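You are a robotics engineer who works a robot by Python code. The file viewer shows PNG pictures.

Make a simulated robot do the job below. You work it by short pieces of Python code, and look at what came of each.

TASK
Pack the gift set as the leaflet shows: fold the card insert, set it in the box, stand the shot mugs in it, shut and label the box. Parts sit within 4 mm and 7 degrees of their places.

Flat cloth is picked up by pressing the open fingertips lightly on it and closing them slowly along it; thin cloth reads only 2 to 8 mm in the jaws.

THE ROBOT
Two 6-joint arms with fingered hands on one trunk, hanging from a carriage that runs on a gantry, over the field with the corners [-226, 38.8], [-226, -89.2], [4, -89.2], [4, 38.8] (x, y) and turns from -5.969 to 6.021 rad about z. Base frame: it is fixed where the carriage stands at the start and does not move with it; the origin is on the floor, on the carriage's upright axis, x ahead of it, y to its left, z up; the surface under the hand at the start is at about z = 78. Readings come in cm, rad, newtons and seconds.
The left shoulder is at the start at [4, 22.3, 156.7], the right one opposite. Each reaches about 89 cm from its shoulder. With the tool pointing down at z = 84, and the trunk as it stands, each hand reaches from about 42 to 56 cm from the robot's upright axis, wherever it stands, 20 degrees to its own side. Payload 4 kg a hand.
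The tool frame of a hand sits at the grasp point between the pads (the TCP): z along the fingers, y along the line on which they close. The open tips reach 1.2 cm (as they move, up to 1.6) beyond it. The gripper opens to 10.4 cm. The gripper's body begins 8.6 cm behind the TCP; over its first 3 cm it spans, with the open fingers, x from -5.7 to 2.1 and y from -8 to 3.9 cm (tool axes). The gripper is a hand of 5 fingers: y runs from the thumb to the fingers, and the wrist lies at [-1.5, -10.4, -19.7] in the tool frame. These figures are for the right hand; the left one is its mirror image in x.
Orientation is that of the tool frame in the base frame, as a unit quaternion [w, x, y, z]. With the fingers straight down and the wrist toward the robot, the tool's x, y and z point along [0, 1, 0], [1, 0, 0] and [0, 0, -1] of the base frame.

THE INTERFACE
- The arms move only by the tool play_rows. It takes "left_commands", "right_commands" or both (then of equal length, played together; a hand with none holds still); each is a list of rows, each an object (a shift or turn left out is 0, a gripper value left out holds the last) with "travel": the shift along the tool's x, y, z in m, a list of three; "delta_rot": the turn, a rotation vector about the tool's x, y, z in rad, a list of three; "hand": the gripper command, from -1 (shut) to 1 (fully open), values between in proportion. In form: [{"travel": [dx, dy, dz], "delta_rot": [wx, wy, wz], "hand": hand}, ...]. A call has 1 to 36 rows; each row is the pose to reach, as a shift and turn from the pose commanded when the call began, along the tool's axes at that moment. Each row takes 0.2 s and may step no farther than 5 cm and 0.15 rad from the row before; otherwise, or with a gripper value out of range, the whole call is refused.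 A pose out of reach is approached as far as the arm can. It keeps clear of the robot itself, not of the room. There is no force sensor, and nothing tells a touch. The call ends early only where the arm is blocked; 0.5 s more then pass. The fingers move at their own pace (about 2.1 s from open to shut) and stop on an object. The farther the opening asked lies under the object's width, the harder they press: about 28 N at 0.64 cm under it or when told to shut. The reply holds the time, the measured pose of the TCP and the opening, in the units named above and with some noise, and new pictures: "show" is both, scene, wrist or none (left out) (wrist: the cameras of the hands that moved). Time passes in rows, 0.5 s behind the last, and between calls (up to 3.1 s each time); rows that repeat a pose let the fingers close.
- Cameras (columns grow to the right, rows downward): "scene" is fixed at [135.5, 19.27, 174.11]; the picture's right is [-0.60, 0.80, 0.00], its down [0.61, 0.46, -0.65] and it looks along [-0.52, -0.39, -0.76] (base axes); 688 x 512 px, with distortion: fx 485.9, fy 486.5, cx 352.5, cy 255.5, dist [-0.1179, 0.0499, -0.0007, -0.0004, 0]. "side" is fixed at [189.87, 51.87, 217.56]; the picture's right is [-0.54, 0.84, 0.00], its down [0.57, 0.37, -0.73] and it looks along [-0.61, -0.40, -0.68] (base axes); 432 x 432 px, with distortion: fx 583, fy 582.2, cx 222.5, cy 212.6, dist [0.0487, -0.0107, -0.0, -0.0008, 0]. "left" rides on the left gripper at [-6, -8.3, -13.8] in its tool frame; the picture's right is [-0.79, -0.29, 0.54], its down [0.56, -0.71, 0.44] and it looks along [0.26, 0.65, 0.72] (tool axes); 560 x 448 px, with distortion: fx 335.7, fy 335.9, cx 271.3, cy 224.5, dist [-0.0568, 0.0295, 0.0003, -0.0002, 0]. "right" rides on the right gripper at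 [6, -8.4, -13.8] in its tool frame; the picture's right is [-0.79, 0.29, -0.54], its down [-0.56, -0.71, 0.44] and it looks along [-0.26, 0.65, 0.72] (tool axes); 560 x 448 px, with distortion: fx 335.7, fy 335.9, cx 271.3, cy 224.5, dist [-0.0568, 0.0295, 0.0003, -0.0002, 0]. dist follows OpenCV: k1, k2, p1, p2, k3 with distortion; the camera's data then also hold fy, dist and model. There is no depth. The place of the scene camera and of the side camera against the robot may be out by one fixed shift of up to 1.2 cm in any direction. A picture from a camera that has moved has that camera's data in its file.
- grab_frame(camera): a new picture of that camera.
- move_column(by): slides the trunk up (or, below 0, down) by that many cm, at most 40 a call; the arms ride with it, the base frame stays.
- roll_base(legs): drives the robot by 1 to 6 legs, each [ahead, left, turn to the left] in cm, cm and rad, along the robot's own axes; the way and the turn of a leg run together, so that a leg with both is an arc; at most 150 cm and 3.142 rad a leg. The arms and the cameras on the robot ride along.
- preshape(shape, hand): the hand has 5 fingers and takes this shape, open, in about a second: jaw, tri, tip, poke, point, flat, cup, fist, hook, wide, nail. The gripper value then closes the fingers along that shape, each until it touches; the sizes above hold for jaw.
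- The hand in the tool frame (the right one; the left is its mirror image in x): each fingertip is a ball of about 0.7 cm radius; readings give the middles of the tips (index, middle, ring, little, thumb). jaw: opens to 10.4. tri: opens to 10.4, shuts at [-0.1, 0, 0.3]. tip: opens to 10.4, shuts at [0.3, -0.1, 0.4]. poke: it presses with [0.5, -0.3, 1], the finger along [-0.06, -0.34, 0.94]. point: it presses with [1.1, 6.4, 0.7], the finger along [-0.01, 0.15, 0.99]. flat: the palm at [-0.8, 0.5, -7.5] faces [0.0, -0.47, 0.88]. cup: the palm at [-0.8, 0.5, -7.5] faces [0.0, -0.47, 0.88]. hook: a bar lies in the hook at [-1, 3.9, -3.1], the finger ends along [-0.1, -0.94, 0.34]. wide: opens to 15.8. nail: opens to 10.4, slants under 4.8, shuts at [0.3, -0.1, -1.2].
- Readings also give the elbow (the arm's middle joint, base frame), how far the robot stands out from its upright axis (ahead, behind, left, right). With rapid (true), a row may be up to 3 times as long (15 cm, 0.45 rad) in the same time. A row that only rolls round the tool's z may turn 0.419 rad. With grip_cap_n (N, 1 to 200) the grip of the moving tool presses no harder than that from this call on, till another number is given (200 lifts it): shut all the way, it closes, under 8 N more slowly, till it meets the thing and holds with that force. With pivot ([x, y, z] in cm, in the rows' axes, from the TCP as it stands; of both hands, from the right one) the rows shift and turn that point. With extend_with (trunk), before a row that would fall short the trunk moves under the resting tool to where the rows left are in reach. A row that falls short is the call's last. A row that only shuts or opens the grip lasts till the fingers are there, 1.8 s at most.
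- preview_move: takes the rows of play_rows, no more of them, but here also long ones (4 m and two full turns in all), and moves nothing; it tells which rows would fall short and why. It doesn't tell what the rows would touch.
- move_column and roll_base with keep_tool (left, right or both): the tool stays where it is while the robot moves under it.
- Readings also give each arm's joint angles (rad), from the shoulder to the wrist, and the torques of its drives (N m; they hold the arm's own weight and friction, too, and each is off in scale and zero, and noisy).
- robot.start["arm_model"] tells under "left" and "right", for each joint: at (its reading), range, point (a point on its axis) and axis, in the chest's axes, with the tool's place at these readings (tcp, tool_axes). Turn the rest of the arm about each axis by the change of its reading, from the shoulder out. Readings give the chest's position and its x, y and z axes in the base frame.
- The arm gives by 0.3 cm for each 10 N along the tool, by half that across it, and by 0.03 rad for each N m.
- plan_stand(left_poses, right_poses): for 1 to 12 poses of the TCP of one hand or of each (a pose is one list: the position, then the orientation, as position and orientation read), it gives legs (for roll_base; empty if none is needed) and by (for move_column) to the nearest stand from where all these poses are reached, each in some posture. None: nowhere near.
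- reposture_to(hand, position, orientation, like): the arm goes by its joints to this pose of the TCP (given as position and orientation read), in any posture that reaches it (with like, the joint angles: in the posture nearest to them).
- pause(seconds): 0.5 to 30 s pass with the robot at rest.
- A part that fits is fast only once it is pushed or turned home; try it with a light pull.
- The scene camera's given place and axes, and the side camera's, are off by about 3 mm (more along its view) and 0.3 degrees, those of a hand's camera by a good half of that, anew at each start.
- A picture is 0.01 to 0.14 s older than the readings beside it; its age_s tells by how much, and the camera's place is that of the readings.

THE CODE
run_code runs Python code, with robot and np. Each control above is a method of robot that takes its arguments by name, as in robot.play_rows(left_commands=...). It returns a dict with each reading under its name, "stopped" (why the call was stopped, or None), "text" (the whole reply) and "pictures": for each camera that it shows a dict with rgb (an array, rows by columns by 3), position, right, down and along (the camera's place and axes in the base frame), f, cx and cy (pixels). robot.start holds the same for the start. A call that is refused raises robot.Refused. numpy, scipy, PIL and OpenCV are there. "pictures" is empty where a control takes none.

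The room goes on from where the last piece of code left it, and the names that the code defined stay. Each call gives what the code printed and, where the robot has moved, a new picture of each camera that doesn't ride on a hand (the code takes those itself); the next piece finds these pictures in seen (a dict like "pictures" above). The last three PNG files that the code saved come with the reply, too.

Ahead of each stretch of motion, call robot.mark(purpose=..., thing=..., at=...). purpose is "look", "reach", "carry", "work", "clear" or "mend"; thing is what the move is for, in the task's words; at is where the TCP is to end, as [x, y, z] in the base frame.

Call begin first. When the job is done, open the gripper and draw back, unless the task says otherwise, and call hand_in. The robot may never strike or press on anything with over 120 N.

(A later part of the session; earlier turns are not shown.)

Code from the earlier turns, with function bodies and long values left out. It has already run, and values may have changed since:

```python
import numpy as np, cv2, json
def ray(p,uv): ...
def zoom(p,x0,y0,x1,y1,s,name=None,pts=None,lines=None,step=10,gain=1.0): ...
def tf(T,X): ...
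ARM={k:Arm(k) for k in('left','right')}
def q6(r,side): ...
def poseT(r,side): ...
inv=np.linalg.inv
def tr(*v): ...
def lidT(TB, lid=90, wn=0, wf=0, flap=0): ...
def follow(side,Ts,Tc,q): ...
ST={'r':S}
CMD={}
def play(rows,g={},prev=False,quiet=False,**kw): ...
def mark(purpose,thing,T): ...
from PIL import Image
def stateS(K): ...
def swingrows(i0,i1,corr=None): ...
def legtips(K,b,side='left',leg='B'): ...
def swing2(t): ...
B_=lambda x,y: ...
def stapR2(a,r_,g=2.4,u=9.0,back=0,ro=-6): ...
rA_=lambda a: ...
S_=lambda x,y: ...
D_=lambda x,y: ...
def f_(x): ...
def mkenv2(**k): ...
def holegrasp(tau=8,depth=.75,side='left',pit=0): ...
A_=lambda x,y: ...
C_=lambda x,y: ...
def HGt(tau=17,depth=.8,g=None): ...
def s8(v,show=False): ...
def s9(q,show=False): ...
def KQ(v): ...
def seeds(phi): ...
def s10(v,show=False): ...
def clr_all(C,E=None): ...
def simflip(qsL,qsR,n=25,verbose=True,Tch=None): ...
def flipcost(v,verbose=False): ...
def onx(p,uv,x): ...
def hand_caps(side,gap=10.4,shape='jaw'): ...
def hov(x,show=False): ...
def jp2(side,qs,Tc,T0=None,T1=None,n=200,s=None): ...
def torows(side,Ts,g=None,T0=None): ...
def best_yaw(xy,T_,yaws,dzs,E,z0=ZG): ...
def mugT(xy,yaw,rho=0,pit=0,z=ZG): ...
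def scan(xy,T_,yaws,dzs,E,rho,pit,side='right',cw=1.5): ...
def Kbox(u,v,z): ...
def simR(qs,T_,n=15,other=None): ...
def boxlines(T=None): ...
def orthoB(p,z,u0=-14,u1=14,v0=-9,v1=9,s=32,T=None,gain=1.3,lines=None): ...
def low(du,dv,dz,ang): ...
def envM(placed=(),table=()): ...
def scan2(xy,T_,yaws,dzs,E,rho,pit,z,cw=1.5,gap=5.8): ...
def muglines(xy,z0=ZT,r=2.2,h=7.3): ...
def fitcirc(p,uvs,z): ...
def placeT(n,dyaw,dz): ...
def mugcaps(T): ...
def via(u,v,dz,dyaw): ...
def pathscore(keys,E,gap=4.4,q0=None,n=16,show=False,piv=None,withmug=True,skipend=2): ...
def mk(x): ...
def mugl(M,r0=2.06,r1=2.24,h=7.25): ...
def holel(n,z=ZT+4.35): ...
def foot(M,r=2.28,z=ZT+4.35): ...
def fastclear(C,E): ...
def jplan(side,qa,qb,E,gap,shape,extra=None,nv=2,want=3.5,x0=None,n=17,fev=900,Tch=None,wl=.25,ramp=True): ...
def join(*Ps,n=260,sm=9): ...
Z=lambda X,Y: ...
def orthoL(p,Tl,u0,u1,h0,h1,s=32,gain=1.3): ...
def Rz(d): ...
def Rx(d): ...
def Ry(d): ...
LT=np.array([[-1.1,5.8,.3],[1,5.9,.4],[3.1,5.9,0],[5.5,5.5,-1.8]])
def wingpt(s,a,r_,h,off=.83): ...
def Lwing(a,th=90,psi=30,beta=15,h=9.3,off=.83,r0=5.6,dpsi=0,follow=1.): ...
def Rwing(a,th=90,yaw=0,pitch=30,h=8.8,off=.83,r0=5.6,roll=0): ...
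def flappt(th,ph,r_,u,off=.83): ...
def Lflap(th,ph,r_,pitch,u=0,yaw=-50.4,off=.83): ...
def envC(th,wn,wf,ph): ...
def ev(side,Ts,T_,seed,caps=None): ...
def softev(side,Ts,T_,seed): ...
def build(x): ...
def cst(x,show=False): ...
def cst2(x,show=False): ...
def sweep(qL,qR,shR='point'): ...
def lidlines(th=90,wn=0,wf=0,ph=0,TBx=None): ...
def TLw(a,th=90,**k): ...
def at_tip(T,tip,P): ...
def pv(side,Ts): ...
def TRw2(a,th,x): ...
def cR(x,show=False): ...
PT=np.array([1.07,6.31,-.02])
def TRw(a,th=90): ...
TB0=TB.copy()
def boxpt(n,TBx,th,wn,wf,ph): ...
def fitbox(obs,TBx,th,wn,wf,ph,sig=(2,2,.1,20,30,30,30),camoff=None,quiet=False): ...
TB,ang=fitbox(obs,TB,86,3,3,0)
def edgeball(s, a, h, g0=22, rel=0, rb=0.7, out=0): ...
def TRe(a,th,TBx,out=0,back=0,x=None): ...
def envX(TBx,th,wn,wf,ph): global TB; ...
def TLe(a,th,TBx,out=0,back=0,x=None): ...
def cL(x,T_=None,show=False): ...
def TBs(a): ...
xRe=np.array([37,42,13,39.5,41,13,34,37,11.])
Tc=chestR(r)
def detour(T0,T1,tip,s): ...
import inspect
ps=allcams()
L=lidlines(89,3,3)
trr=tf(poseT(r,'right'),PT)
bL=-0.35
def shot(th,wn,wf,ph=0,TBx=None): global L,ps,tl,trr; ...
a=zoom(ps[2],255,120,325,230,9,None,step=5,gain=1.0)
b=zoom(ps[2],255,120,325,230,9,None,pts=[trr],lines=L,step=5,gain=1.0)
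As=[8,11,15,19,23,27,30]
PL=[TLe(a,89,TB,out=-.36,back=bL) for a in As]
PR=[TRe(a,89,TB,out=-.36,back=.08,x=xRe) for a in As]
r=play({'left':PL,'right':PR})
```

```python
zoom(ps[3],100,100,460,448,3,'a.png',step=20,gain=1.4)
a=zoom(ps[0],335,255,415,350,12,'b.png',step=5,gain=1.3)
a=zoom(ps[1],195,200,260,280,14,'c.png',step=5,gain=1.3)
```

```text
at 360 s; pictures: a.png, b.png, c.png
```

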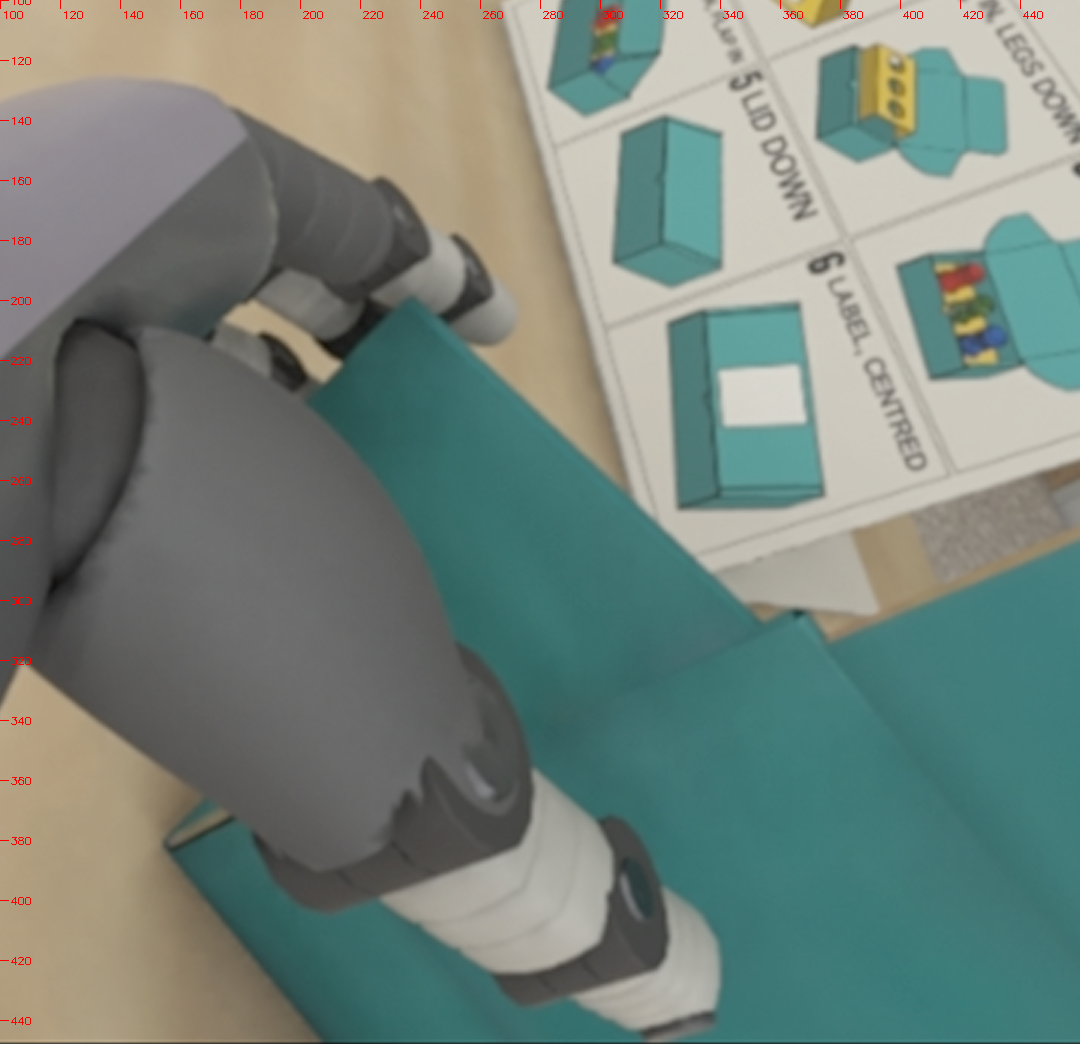

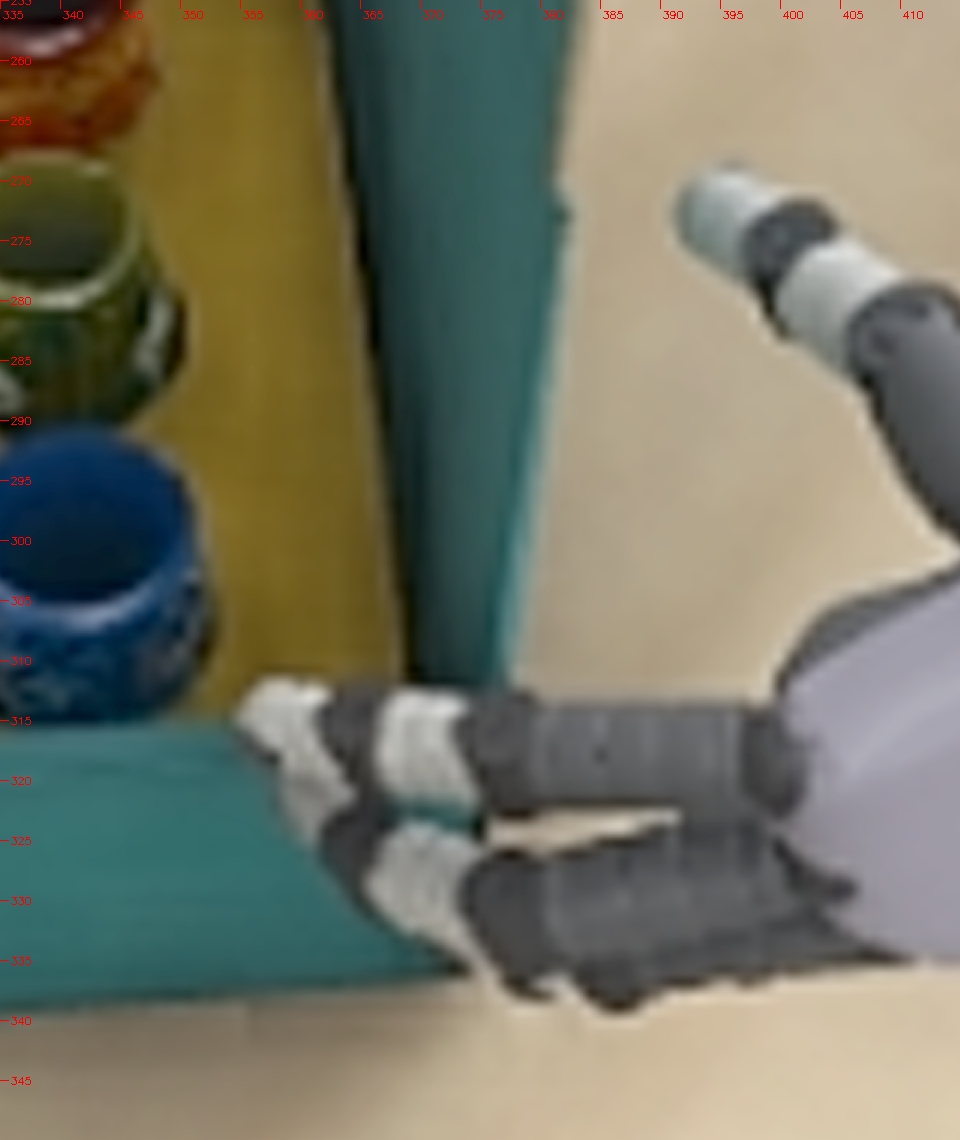

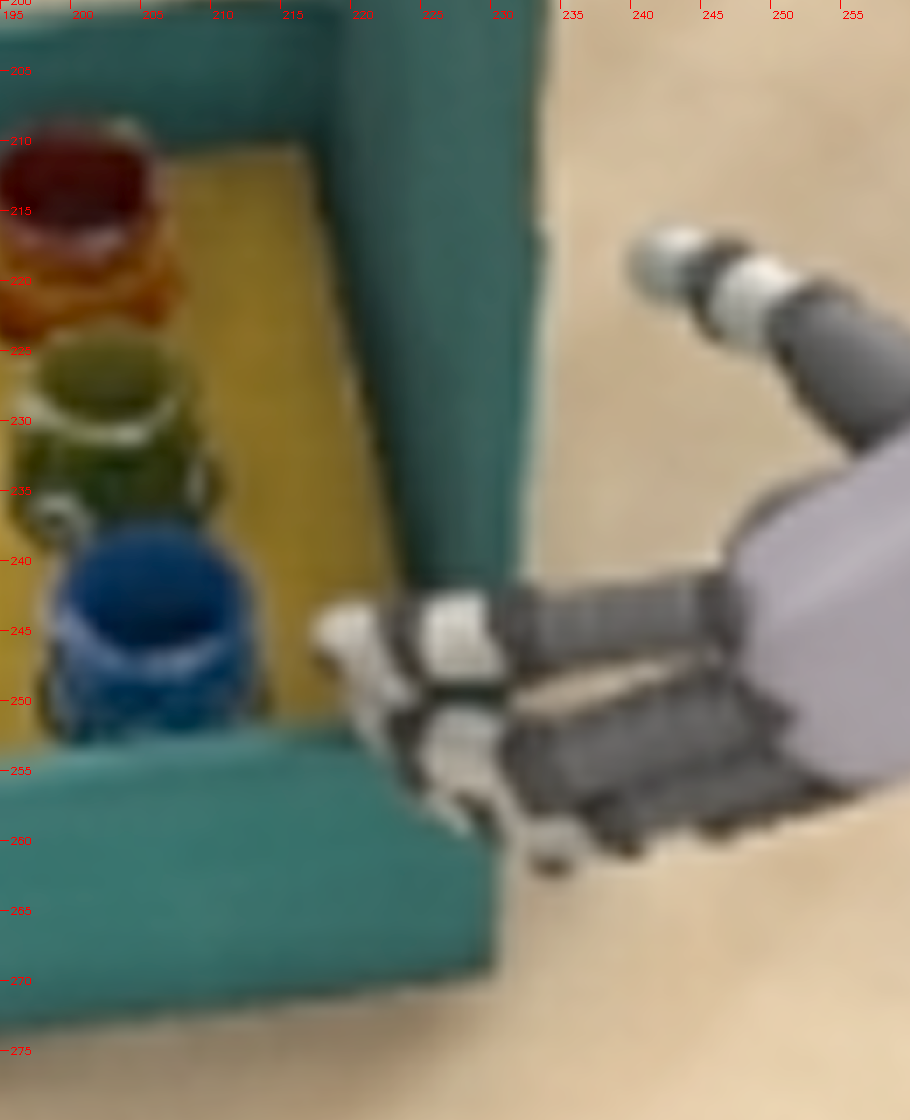

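```python
zoom(ps[0],295,225,385,350,9,'a.png',step=5,gain=1.2,lines=boxlines())
zoom(ps[0],335,165,395,285,9,'b.png',step=5,gain=1.2)
zoom(ps[2],130,0,400,448,2.6,'c.png',step=20,gain=1.2)
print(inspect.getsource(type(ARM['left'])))
```

```text
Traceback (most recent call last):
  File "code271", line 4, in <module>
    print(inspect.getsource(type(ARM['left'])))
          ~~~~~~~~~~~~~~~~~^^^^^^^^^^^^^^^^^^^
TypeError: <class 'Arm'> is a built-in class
at 360 s; pictures: a.png, b.png, c.png
```

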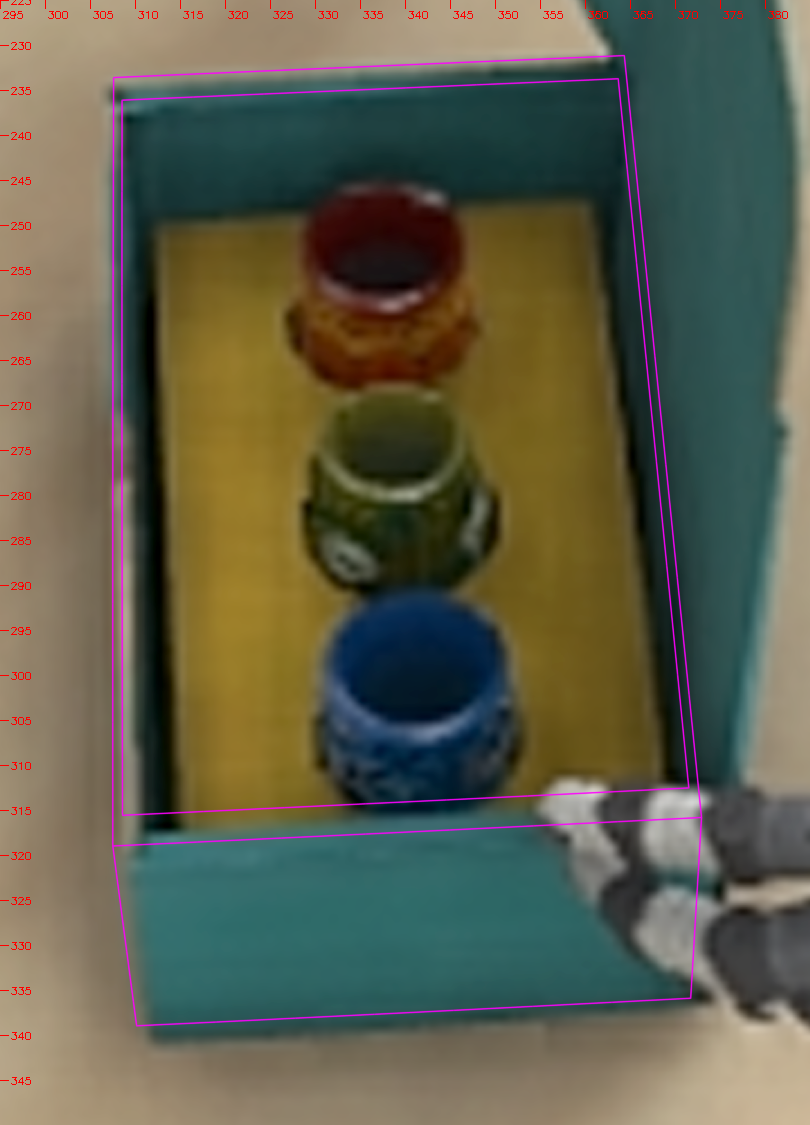

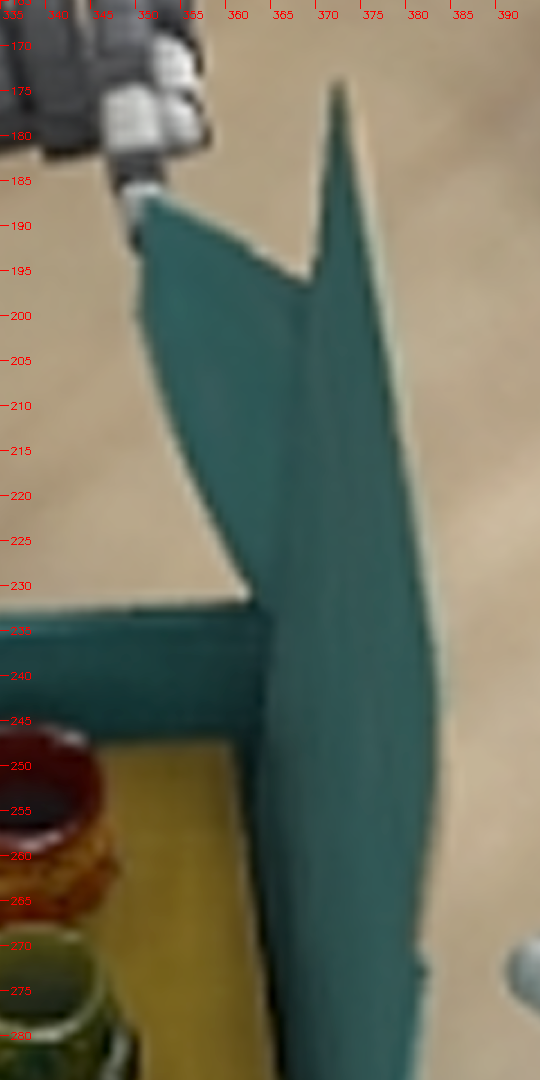

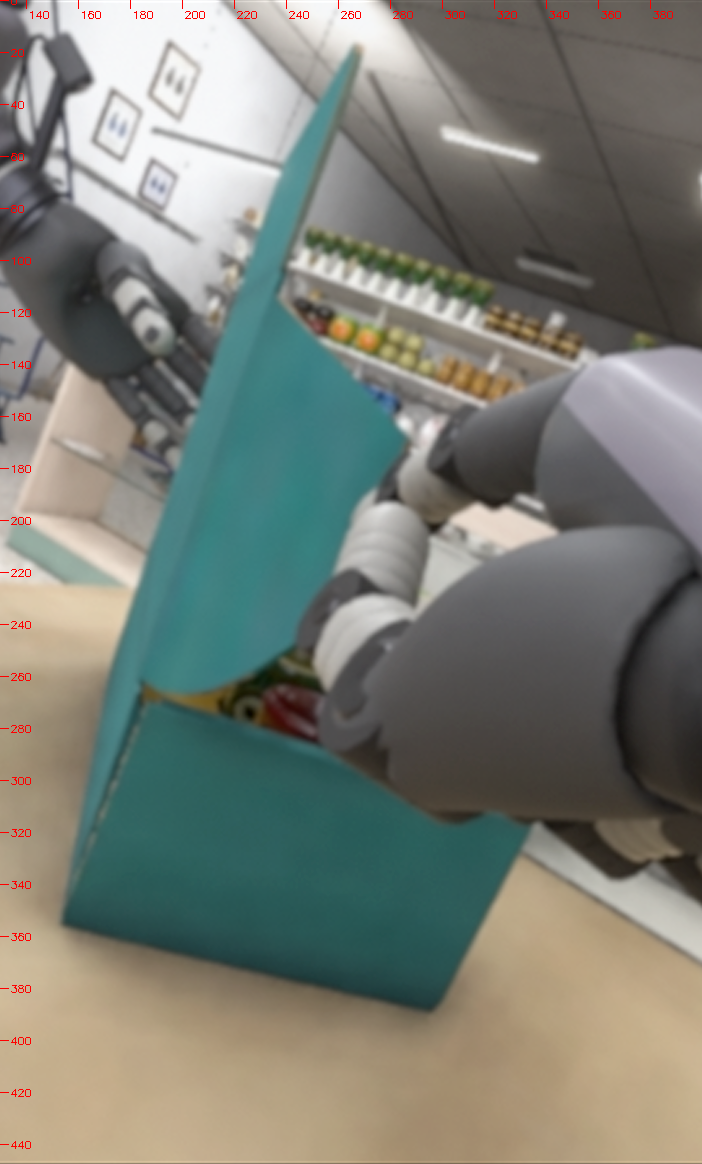

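```python
S,SI,RC,LC=ps
obs=[(S,('B',[-12.35,-6.95,8.23]),(307.3,234.8)),(S,('B',[12.35,-6.95,0]),(311.7,340.7)),(S,('B',[12.35,-6.95,8.23]),(309.7,320.7)),
(S,('N',[-18.48,0,10.05]),(350.7,186.7)),(S,('N',[-18.48,0,5.8]),(350.2,199.5)),(S,('L',[-11.28,0,12.5]),(369.3,196.3)),(S,('L',[11.28,0,13.5]),(382.3,272)),(S,('P',[-9.2,0,20.7]),(372.5,174)),
(RC,('B',[-12.35,6.95,0]),(154,355.5)),(RC,('B',[-12.35,-6.95,0]),(296.5,388.5)),(RC,('N',[-18.48,0,10.05]),(287,166.5)),(RC,('L',[-11.28,0,12.5]),(238,114)),(RC,('L',[-11.28,0,.2]),(184.5,263)),
(LC,('F',[18.48,0,10.05]),(237,198.5)),(LC,('L',[11.28,0,13.5]),(367,303)),(LC,('L',[11.28,0,12.5]),(354,307.5)),(LC,('B',[12.35,6.95,0]),(155,381.5))]
TBn,ang=fitbox(obs,TB,95,37,5,0)
print(inv(TB0)@TBn)
Tl=lidT(TBn,ang[0])[0];r=ST['r']
for s in('left','right'):print(s,tf(inv(Tl),tf(poseT(r,s),np.array(r[s+'_fingertips']))).round(2))
print(tf(inv(Tl),tf(poseT(r,'left'),LT)).round(2))
print([k for k in dir(ARM['left']) if not k.startswith('__')])
```

```text
res [-0.6  0.3  1.1 -0.2  0.  -0.1  1.1 -1.7 -0.5 -0.7 -0.2  0.4 -0.5  0.8  0.   0.5 -1.5 -0.5 -0.1  0.5  0.5  0.9 -0.9  0.9  5.4 -1.5 -0.   0.   1.5
 -0.3 -1.3  1.5  0.  -0.3] 
d [0.32 0.14 0.03] angles [94.3 27.8 11.9  2.8] cam offs (box axes) [[-0.02, 0.02, 0.02], [-0.03, -0.01, 0.28], [0.05, -0.02, 0.01]]
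[[ 1.   -0.04  0.    0.35]
 [ 0.04  1.    0.   -2.75]
 [ 0.    0.    1.    0.  ]
 [ 0.    0.    0.    1.  ]]
left [[17.   -4.37  8.57]
 [17.89 -4.06  6.66]
 [18.4  -2.89  4.96]
 [19.34 -0.32  3.56]
 [ 9.3   3.18 10.68]]
right [[-18.07  -3.43   8.27]
 [-27.29  -4.62   6.96]
 [-27.92  -6.28   6.72]
 [-28.42  -7.86   6.53]
 [-22.24  -2.43   8.1 ]]
[[17.76 -4.88  8.55]
 [17.91 -4.06  6.61]
 [18.33 -2.87  4.89]
 [19.4  -0.39  3.52]]
['K', 'K2', 'M', 'a', 'allik', 'fk', 'ik', 'jac', 'margin', 'p', 'q0', 'rng', 'side']
at 360 s; pictures: none, as the robot has not moved
```

```python
def grav(side,q):
    # regressor: first moments of upper arm, forearm, wrist, hand
    T,P,A=ARM[side].fk(q,True);P=tf(Tc,P);A=A@Tc[:3,:3].T;Tw=Tc@T;g=np.array([0,0,-9.81])
    coms=[((P[1]+P[2])/2,2),((P[2]+P[4])/2,4),(P[4],5),(tf(Tw,[0,-3,-10]),6)]
    Y=np.zeros((6,4))
    for k,(c,n) in enumerate(coms):
        for i in range(n):Y[i,k]=-A[i]@np.cross((c-P[i])/100,g)
    return Y,P,A,Tw
def t6(t):return np.array(t)[[0,1,3,4,5,6]]
D={'left':[([0.852,0.41,0.991,1.114,-1.051,0.667],[18.55,5.06,1.5,8.79,0.18,0.24,0.13]),(q6(r,'left') if False else np.array(r['left_joint angles'])[[0,1,3,4,5,6]],r['left_joint torques'])],
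'right':[([0.408,-0.087,1.681,1.056,-1.248,-0.707],[16.21,-1.96,-0.08,8.46,0.42,0.46,0.14]),(np.array(r['right_joint angles'])[[0,1,3,4,5,6]],r['right_joint torques'])]}
for s,cp in(('left',[18.3,-1.5,9.3]),('right',[-17.7,-3.4,8.3])):
    (q0,t0),(q1,t1)=D[s];Y0,_,_,_=grav(s,np.array(q0));Y1,P,A,Tw=grav(s,q1)
    from scipy.optimize import nnls
    m,_=nnls(np.vstack([Y0,.3*np.eye(4)]),np.r_[t6(t0),.3*np.array([2,1.2,.8,.6])]);print(s,m.round(2),(Y0@m-t6(t0)).round(2))
    dt=t6(t1)-t6(t0)-(Y1-Y0)@m;c=tf(Tl,cp);J=np.array([np.cross(A[i],(c-P[i])/100) for i in range(6)])
    W=1/np.array([1,1,.6,.15,.15,.1]);F=np.linalg.lstsq(J*W[:,None],dt*W,rcond=None)[0];print('dt',dt.round(2),'F on box (lid axes)',(F@Tl[:3,:3]).round(1),'fit',(J@F).round(2))
```

```text
left [1.56 1.06 1.07 1.02] [ 0.01  0.07 -0.11 -0.37  0.51 -0.14]
dt [ 0.07 -2.79 -0.67  0.36 -1.04 -0.18] F on box (lid axes) [-4.8  1.5 -0.4] fit [-1.26 -2.42 -0.25  0.44 -1.01 -0.08]
right [2.56 1.72 0.72 1.05] [-0.02  0.23  0.04 -0.    0.26  0.01]
dt [ 0.88 -1.14  0.24  0.17  0.16  0.02] F on box (lid axes) [ 2.2 -0.3  0.4] fit [ 0.58 -0.91  0.12  0.2   0.18  0.02]
at 360 s; pictures: none, as the robot has not moved
```

```python
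Rl=Tl[:3,:3];T0=CMD['left'].copy()
W=[(0.45,0.03,0.05),(1.0,.25,.2),(1.7,1.2,.45),(2.15,2.3,.7),(2.2,2.95,.8),(2.15,3.1,.8)]
PL=[tr(*(Rl@np.array(w)))@T0 for w in W]
Q=follow('left',PL,Tc,np.array(r['left_joint angles'])[[0,1,3,4,5,6]]);print(Q[-1])
mark('mend','far box wing',PL[-1])
r=play({'left':PL})
shot(90,24,6,0,TBn)
print(r['left_fingertips'],r['right_fingertips'],r['left_joint torques'],r['right_joint torques'])
```

```text
[ 0.92  0.41  0.87  1.18 -1.06  0.55]
t 362.1 stopped None base [3.5, -11.78, -0.369] chest [3.71, -12.01, 119.94]
left [86.84, -7.06, 95.97] [0.348, 0.528, 0.618, -0.467] gap 9.6 q [ 0.9   0.42  0.9   1.18 -1.06  0.56]
left meas-cmd [-0.08  0.07 -0.11] [-0.05 -0.15  0.08]
tips in lid [19.77 -1.17  9.28] [-18.04  -2.7    8.37]
[[-1.11, 5.87, 0.35], [0.96, 5.87, 0.4], [3.03, 5.95, -0.06], [5.5, 5.4, -1.82], [0.02, -6.02, 0.01]] [[1.21, 6.37, -0.09], [-0.95, -0.8, -5.7], [-2.64, -1.01, -6.25], [-4.24, -1.1, -6.73], [1.8, 3.06, -2.69]] [19.8, 4.97, 1.78, 8.35, 0.45, 0.05, 0.0] [18.12, -2.51, -0.32, 8.46, 0.43, 0.41, 0.15]
at 367 s; pictures: scene, side, a.png, b.png, c.png
```

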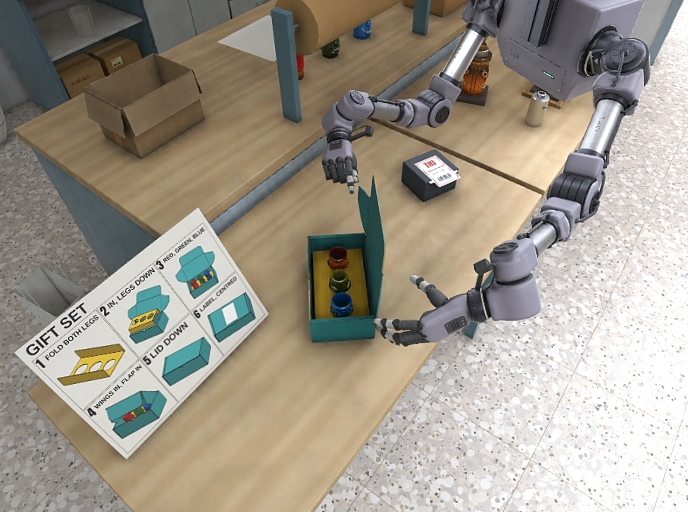

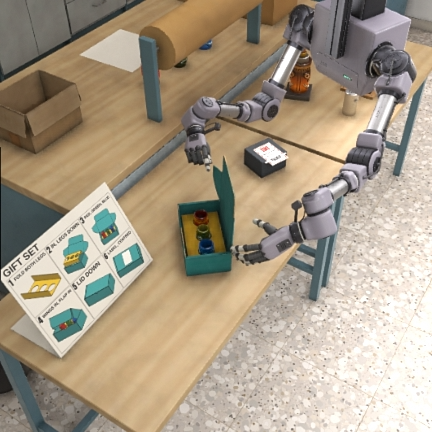

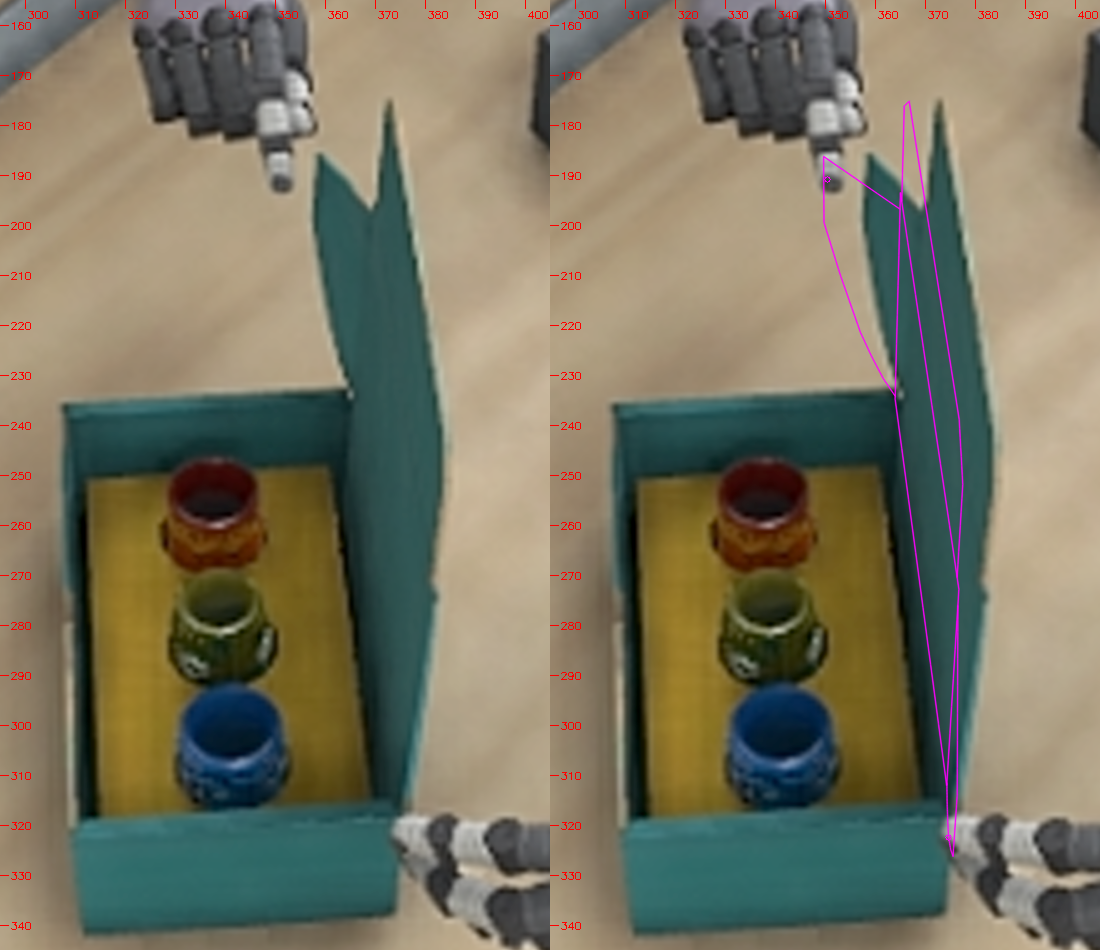

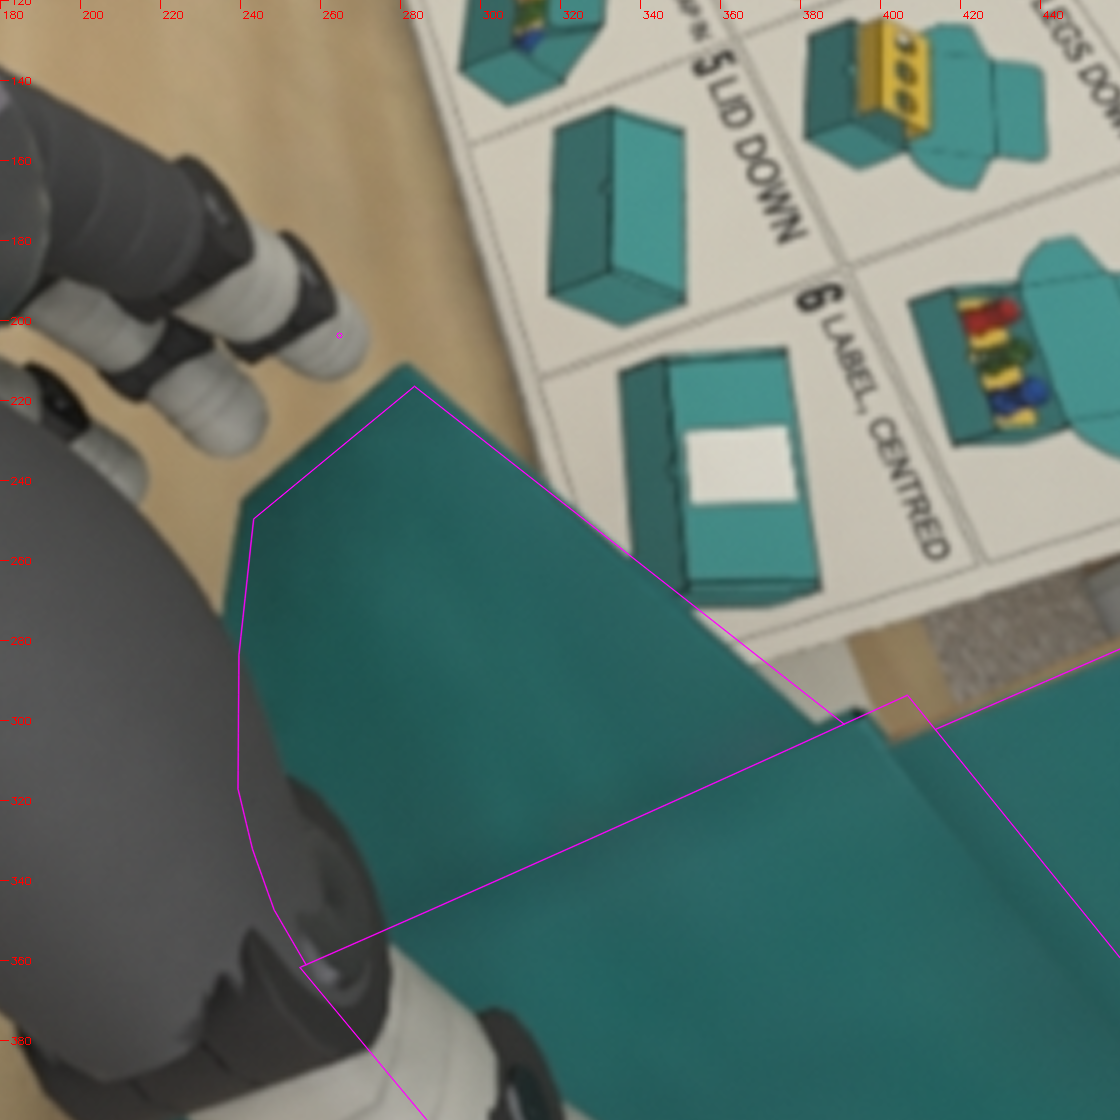

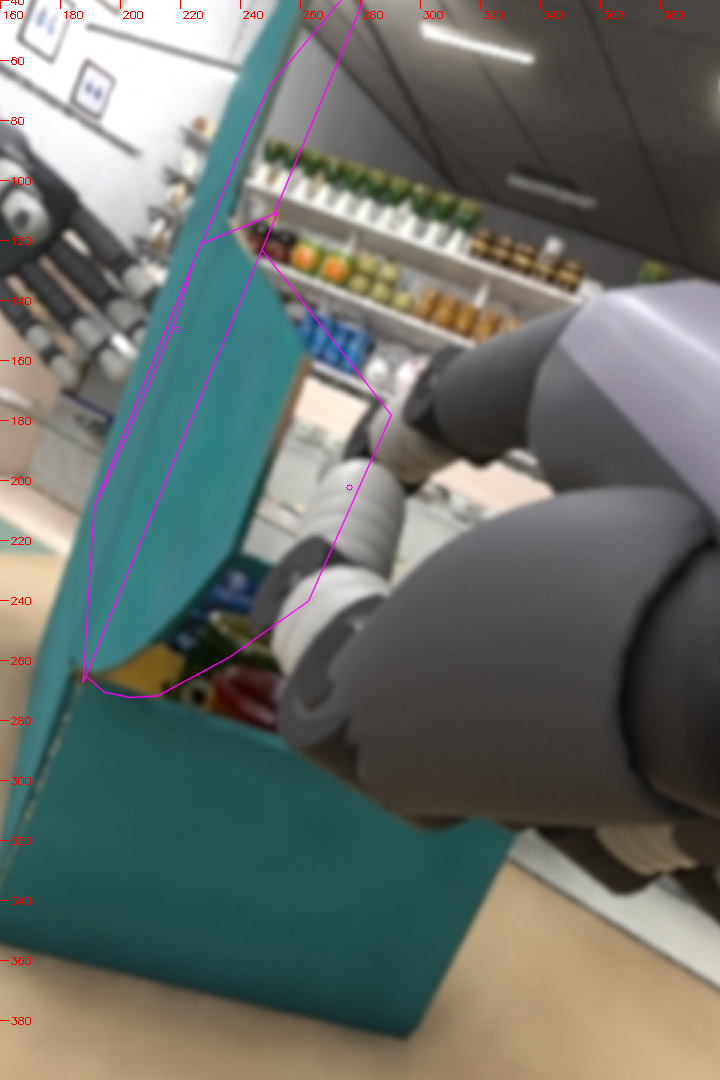

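```python
zoom(ps[0],295,225,385,350,9,'a.png',step=5,gain=1.2)
zoom(ps[0],335,165,395,285,9,'b.png',step=5,gain=1.2)
zoom(ps[2],130,0,400,448,2.6,'c.png',step=20,gain=1.2)
```

```text
at 367 s; pictures: a.png, b.png, c.png
```

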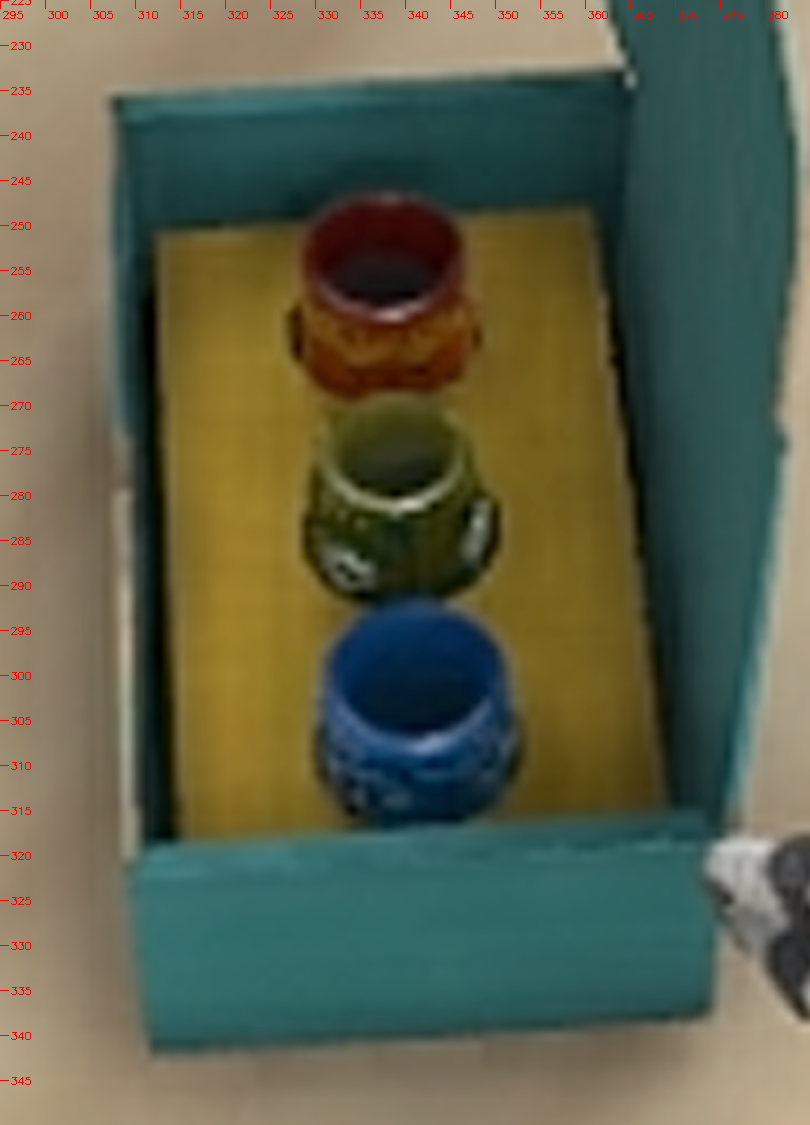

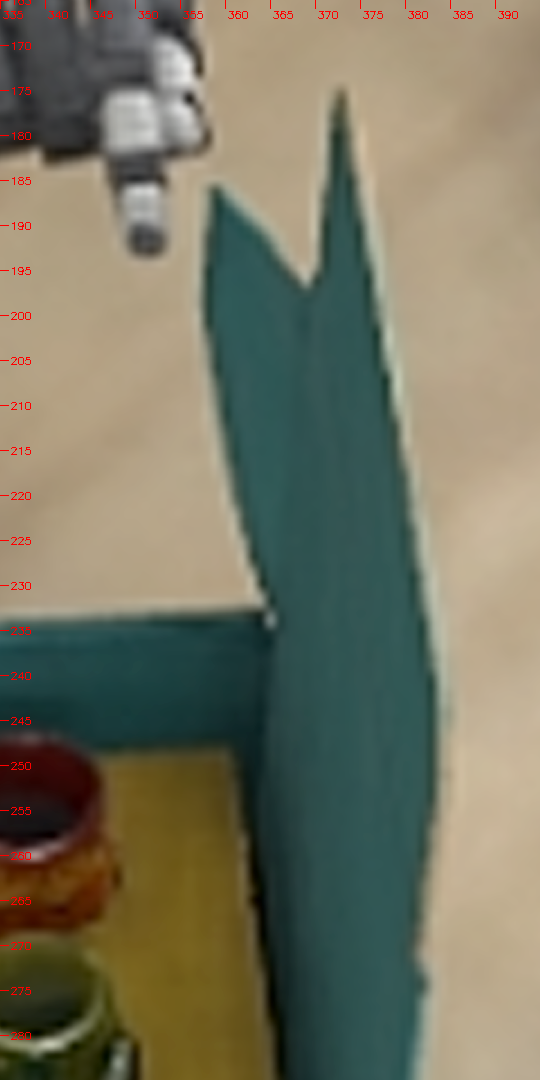

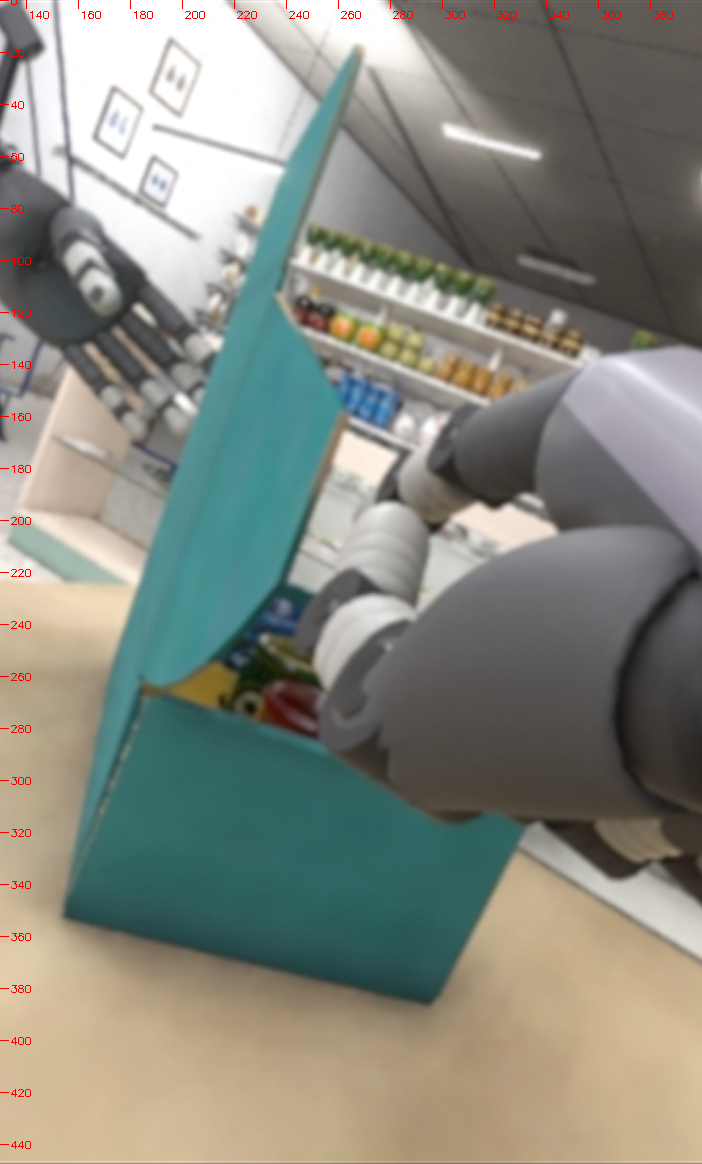

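```python
S,SI,RC,LC=ps
obs=[(S,('B',[-12.35,-6.95,8.23]),(307.3,235.7)),(S,('B',[12.35,-6.95,0]),(311.7,341.9)),(S,('B',[12.35,6.95,0]),(374,338)),(S,('B',[12.35,-6.95,8.23]),(309.5,321.8)),
(S,('N',[-18.48,0,10.05]),(358.8,185.5)),(S,('N',[-18.48,0,5.8]),(357.7,198.5)),(S,('L',[-11.28,0,12.5]),(369.3,197.3)),(S,('L',[11.28,0,13.5]),(382.3,273)),(S,('P',[-9.2,0,20.7]),(372.8,175)),
(RC,('B',[-12.35,6.95,0]),(154.5,352.5)),(RC,('B',[-12.35,-6.95,0]),(296,385.5)),(RC,('N',[-18.48,0,10.05]),(262,158.5)),(RC,('N',[-18.48,0,5.8]),(238.7,223)),(RC,('L',[-11.28,0,12.5]),(237,112.5)),
(LC,('F',[18.48,0,10.05]),(281.3,210.7)),(LC,('F',[18.48,0,5.8]),(240.3,245)),(LC,('L',[11.28,0,13.5]),(395,297)),(LC,('L',[11.28,0,12.5]),(384,301))]
TBn,ang=fitbox(obs,TBn,94,14,10,2)
print(inv(TB0)@TBn)
Tl,Tn,Tf,_=lidT(TBn,*ang);r=ST['r']
print('L tips',tf(inv(Tl),tf(poseT(r,'left'),LT)).round(2),'R',tf(inv(Tl),tf(poseT(r,'right'),PT)).round(2))
print('edges',tf(inv(Tl)@Tf,[18.48,0,8]),tf(inv(Tl)@Tn,[-18.48,0,8]))
L=lidlines(*ang,TBn)
tl=tf(poseT(r,'left'),LT);trr=tf(poseT(r,'right'),PT)
a=zoom(S,355,295,400,345,14,None,step=5,gain=1.3);b=zoom(S,355,295,400,345,14,None,pts=tl,lines=L,step=5,gain=1.3);Image.fromarray(np.hstack([a,b])).save('a.png')
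zoom(LC,200,170,310,270,9,'b.png',pts=tl,lines=L,step=10)
zoom(S,340,170,380,215,18,'c.png',pts=[trr],lines=L,step=5)
```

```text
res [-0.3  0.3  0.8 -0.1 -0.4 -0.8  0.1  0.3  0.2 -1.1 -0.5 -0.6  0.3  0.4 -0.5  1.7  0.   0.5 -0.8 -0.7  0.2  0.5 -0.1 -0.8  0.2  0.5  0.1  1.8 -2.
  0.7  0.8 -1.2  2.2 -0.4 -1.2  1.4] 
d [ 0.41 -0.04 -0.  ] angles [94.3 12.3  9.3  2.7] cam offs (box axes) [[-0.06, 0.06, 0.07], [0.02, -0.01, 0.35], [0.03, -0.04, 0.03]]
[[ 1.   -0.03  0.    0.76]
 [ 0.03  1.    0.   -2.78]
 [ 0.    0.    1.    0.  ]
 [ 0.    0.    0.    1.  ]]
L tips [[19.33 -1.69  9.2 ]
 [19.47 -0.88  7.27]
 [19.88  0.31  5.54]
 [20.96  2.79  4.17]] R [-18.47  -3.44   8.01]
edges [18.38 -1.17  8.  ] [-18.31  -1.54   8.  ]
at 367 s; pictures: a.png, b.png, c.png
```

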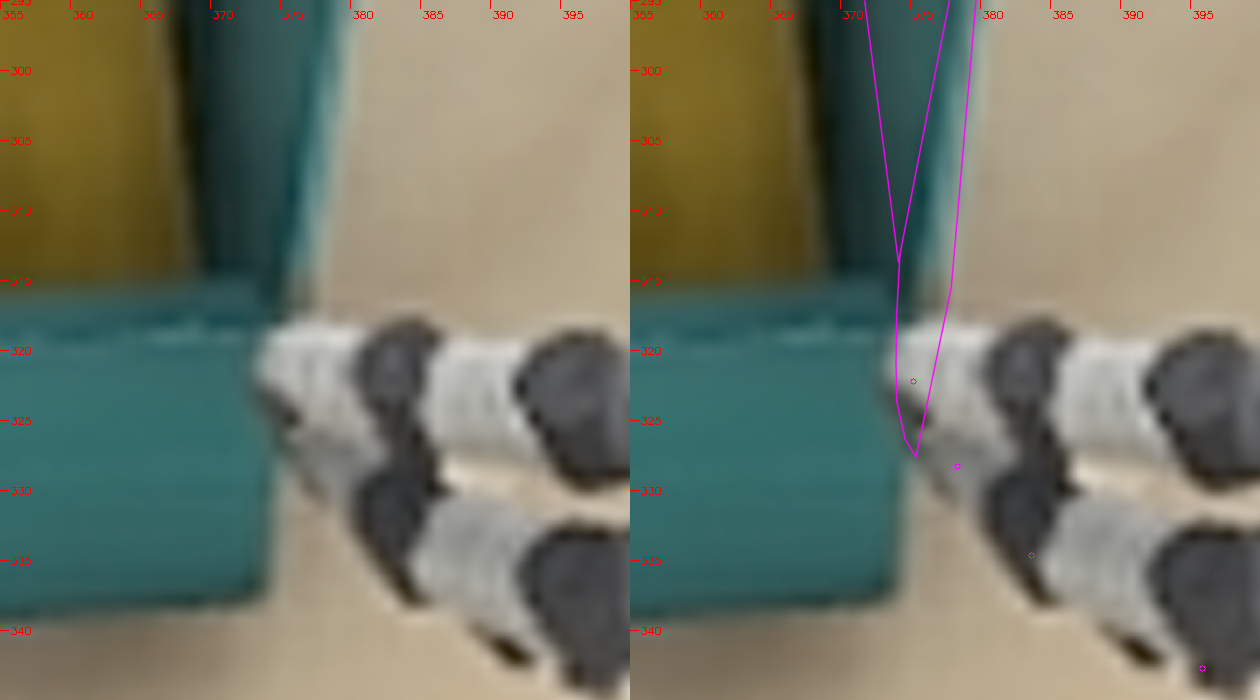

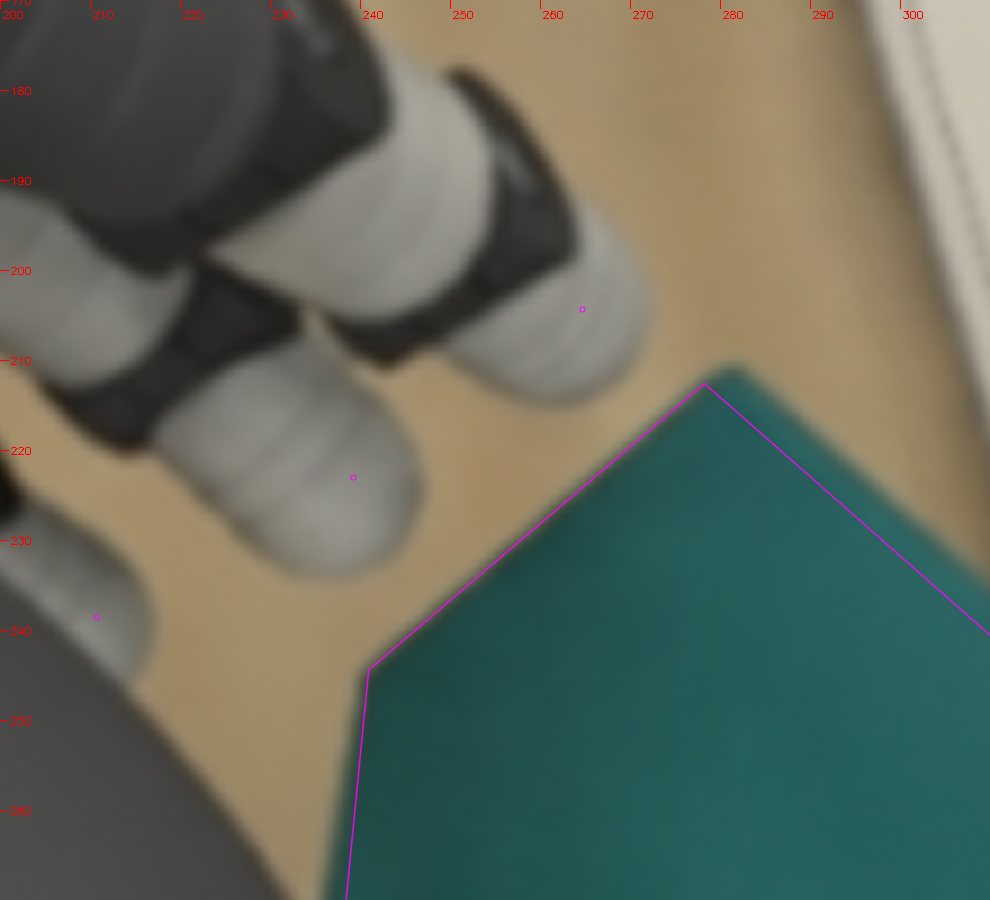

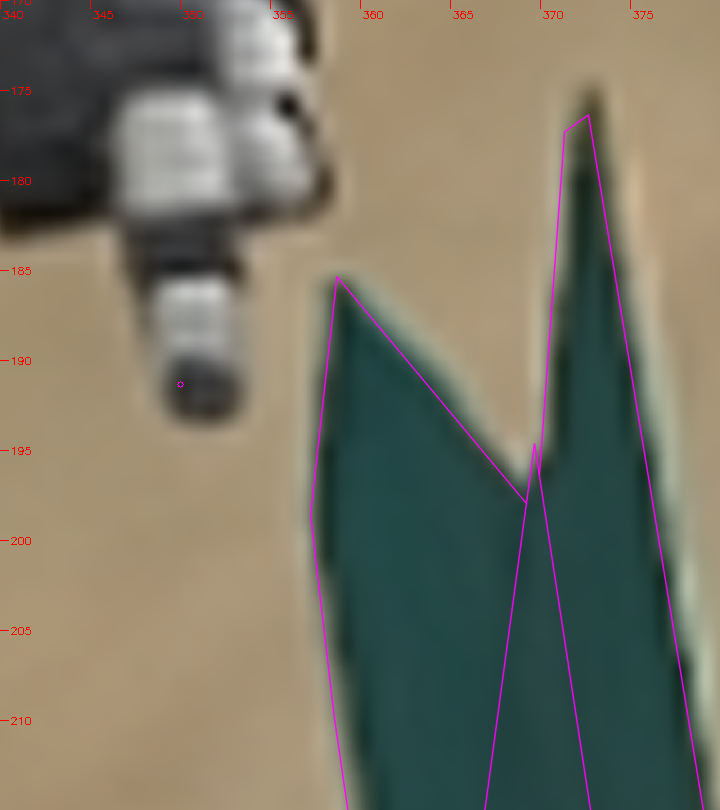

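```python
def onu(p,uv,u,T):
    o=tf(inv(T),np.array(p['position']));d=T[:3,:3].T@ray(p,uv) if np.ndim(ray(p,uv))==1 else T[:3,:3].T@ray(p,uv)[1]
    return o+d*(u-o[0])/d[0]
for n,uv,u in(('far top',(375.9,315),18.35),('idx',(376.4,321.8),19.33),('mid',(379.3,327.8),19.47),('near top',(359,185.8),-18.3),('near low',(357.7,198.5),-18.3),('R',(351.1,190.7),-18.47)):
    print(n,onu(S,uv,u,Tl).round(2))
zoom(SI,222,232,252,266,24,'a.png',step=2,gain=1.3,pts=tl,lines=L)
print(inv(Tl)@CMD['left'],inv(Tl)@CMD['right'])
```

```text
far top [18.35 -1.56 10.19]
idx [19.33 -1.48  9.36]
mid [19.47 -0.71  7.44]
near top [-18.3   -1.45   9.92]
near low [-18.3   -1.42   5.84]
R [-18.47  -3.19   8.21]
[[ 0.07  0.73 -0.67 15.35]
 [ 0.45 -0.63 -0.64  2.51]
 [-0.89 -0.26 -0.37  9.93]
 [ 0.    0.    0.    1.  ]] [[  0.06   0.74   0.67 -23.2 ]
 [  0.95  -0.25   0.18  -3.09]
 [  0.3    0.63  -0.72   3.68]
 [  0.     0.     0.     1.  ]]
at 367 s; pictures: a.png
```

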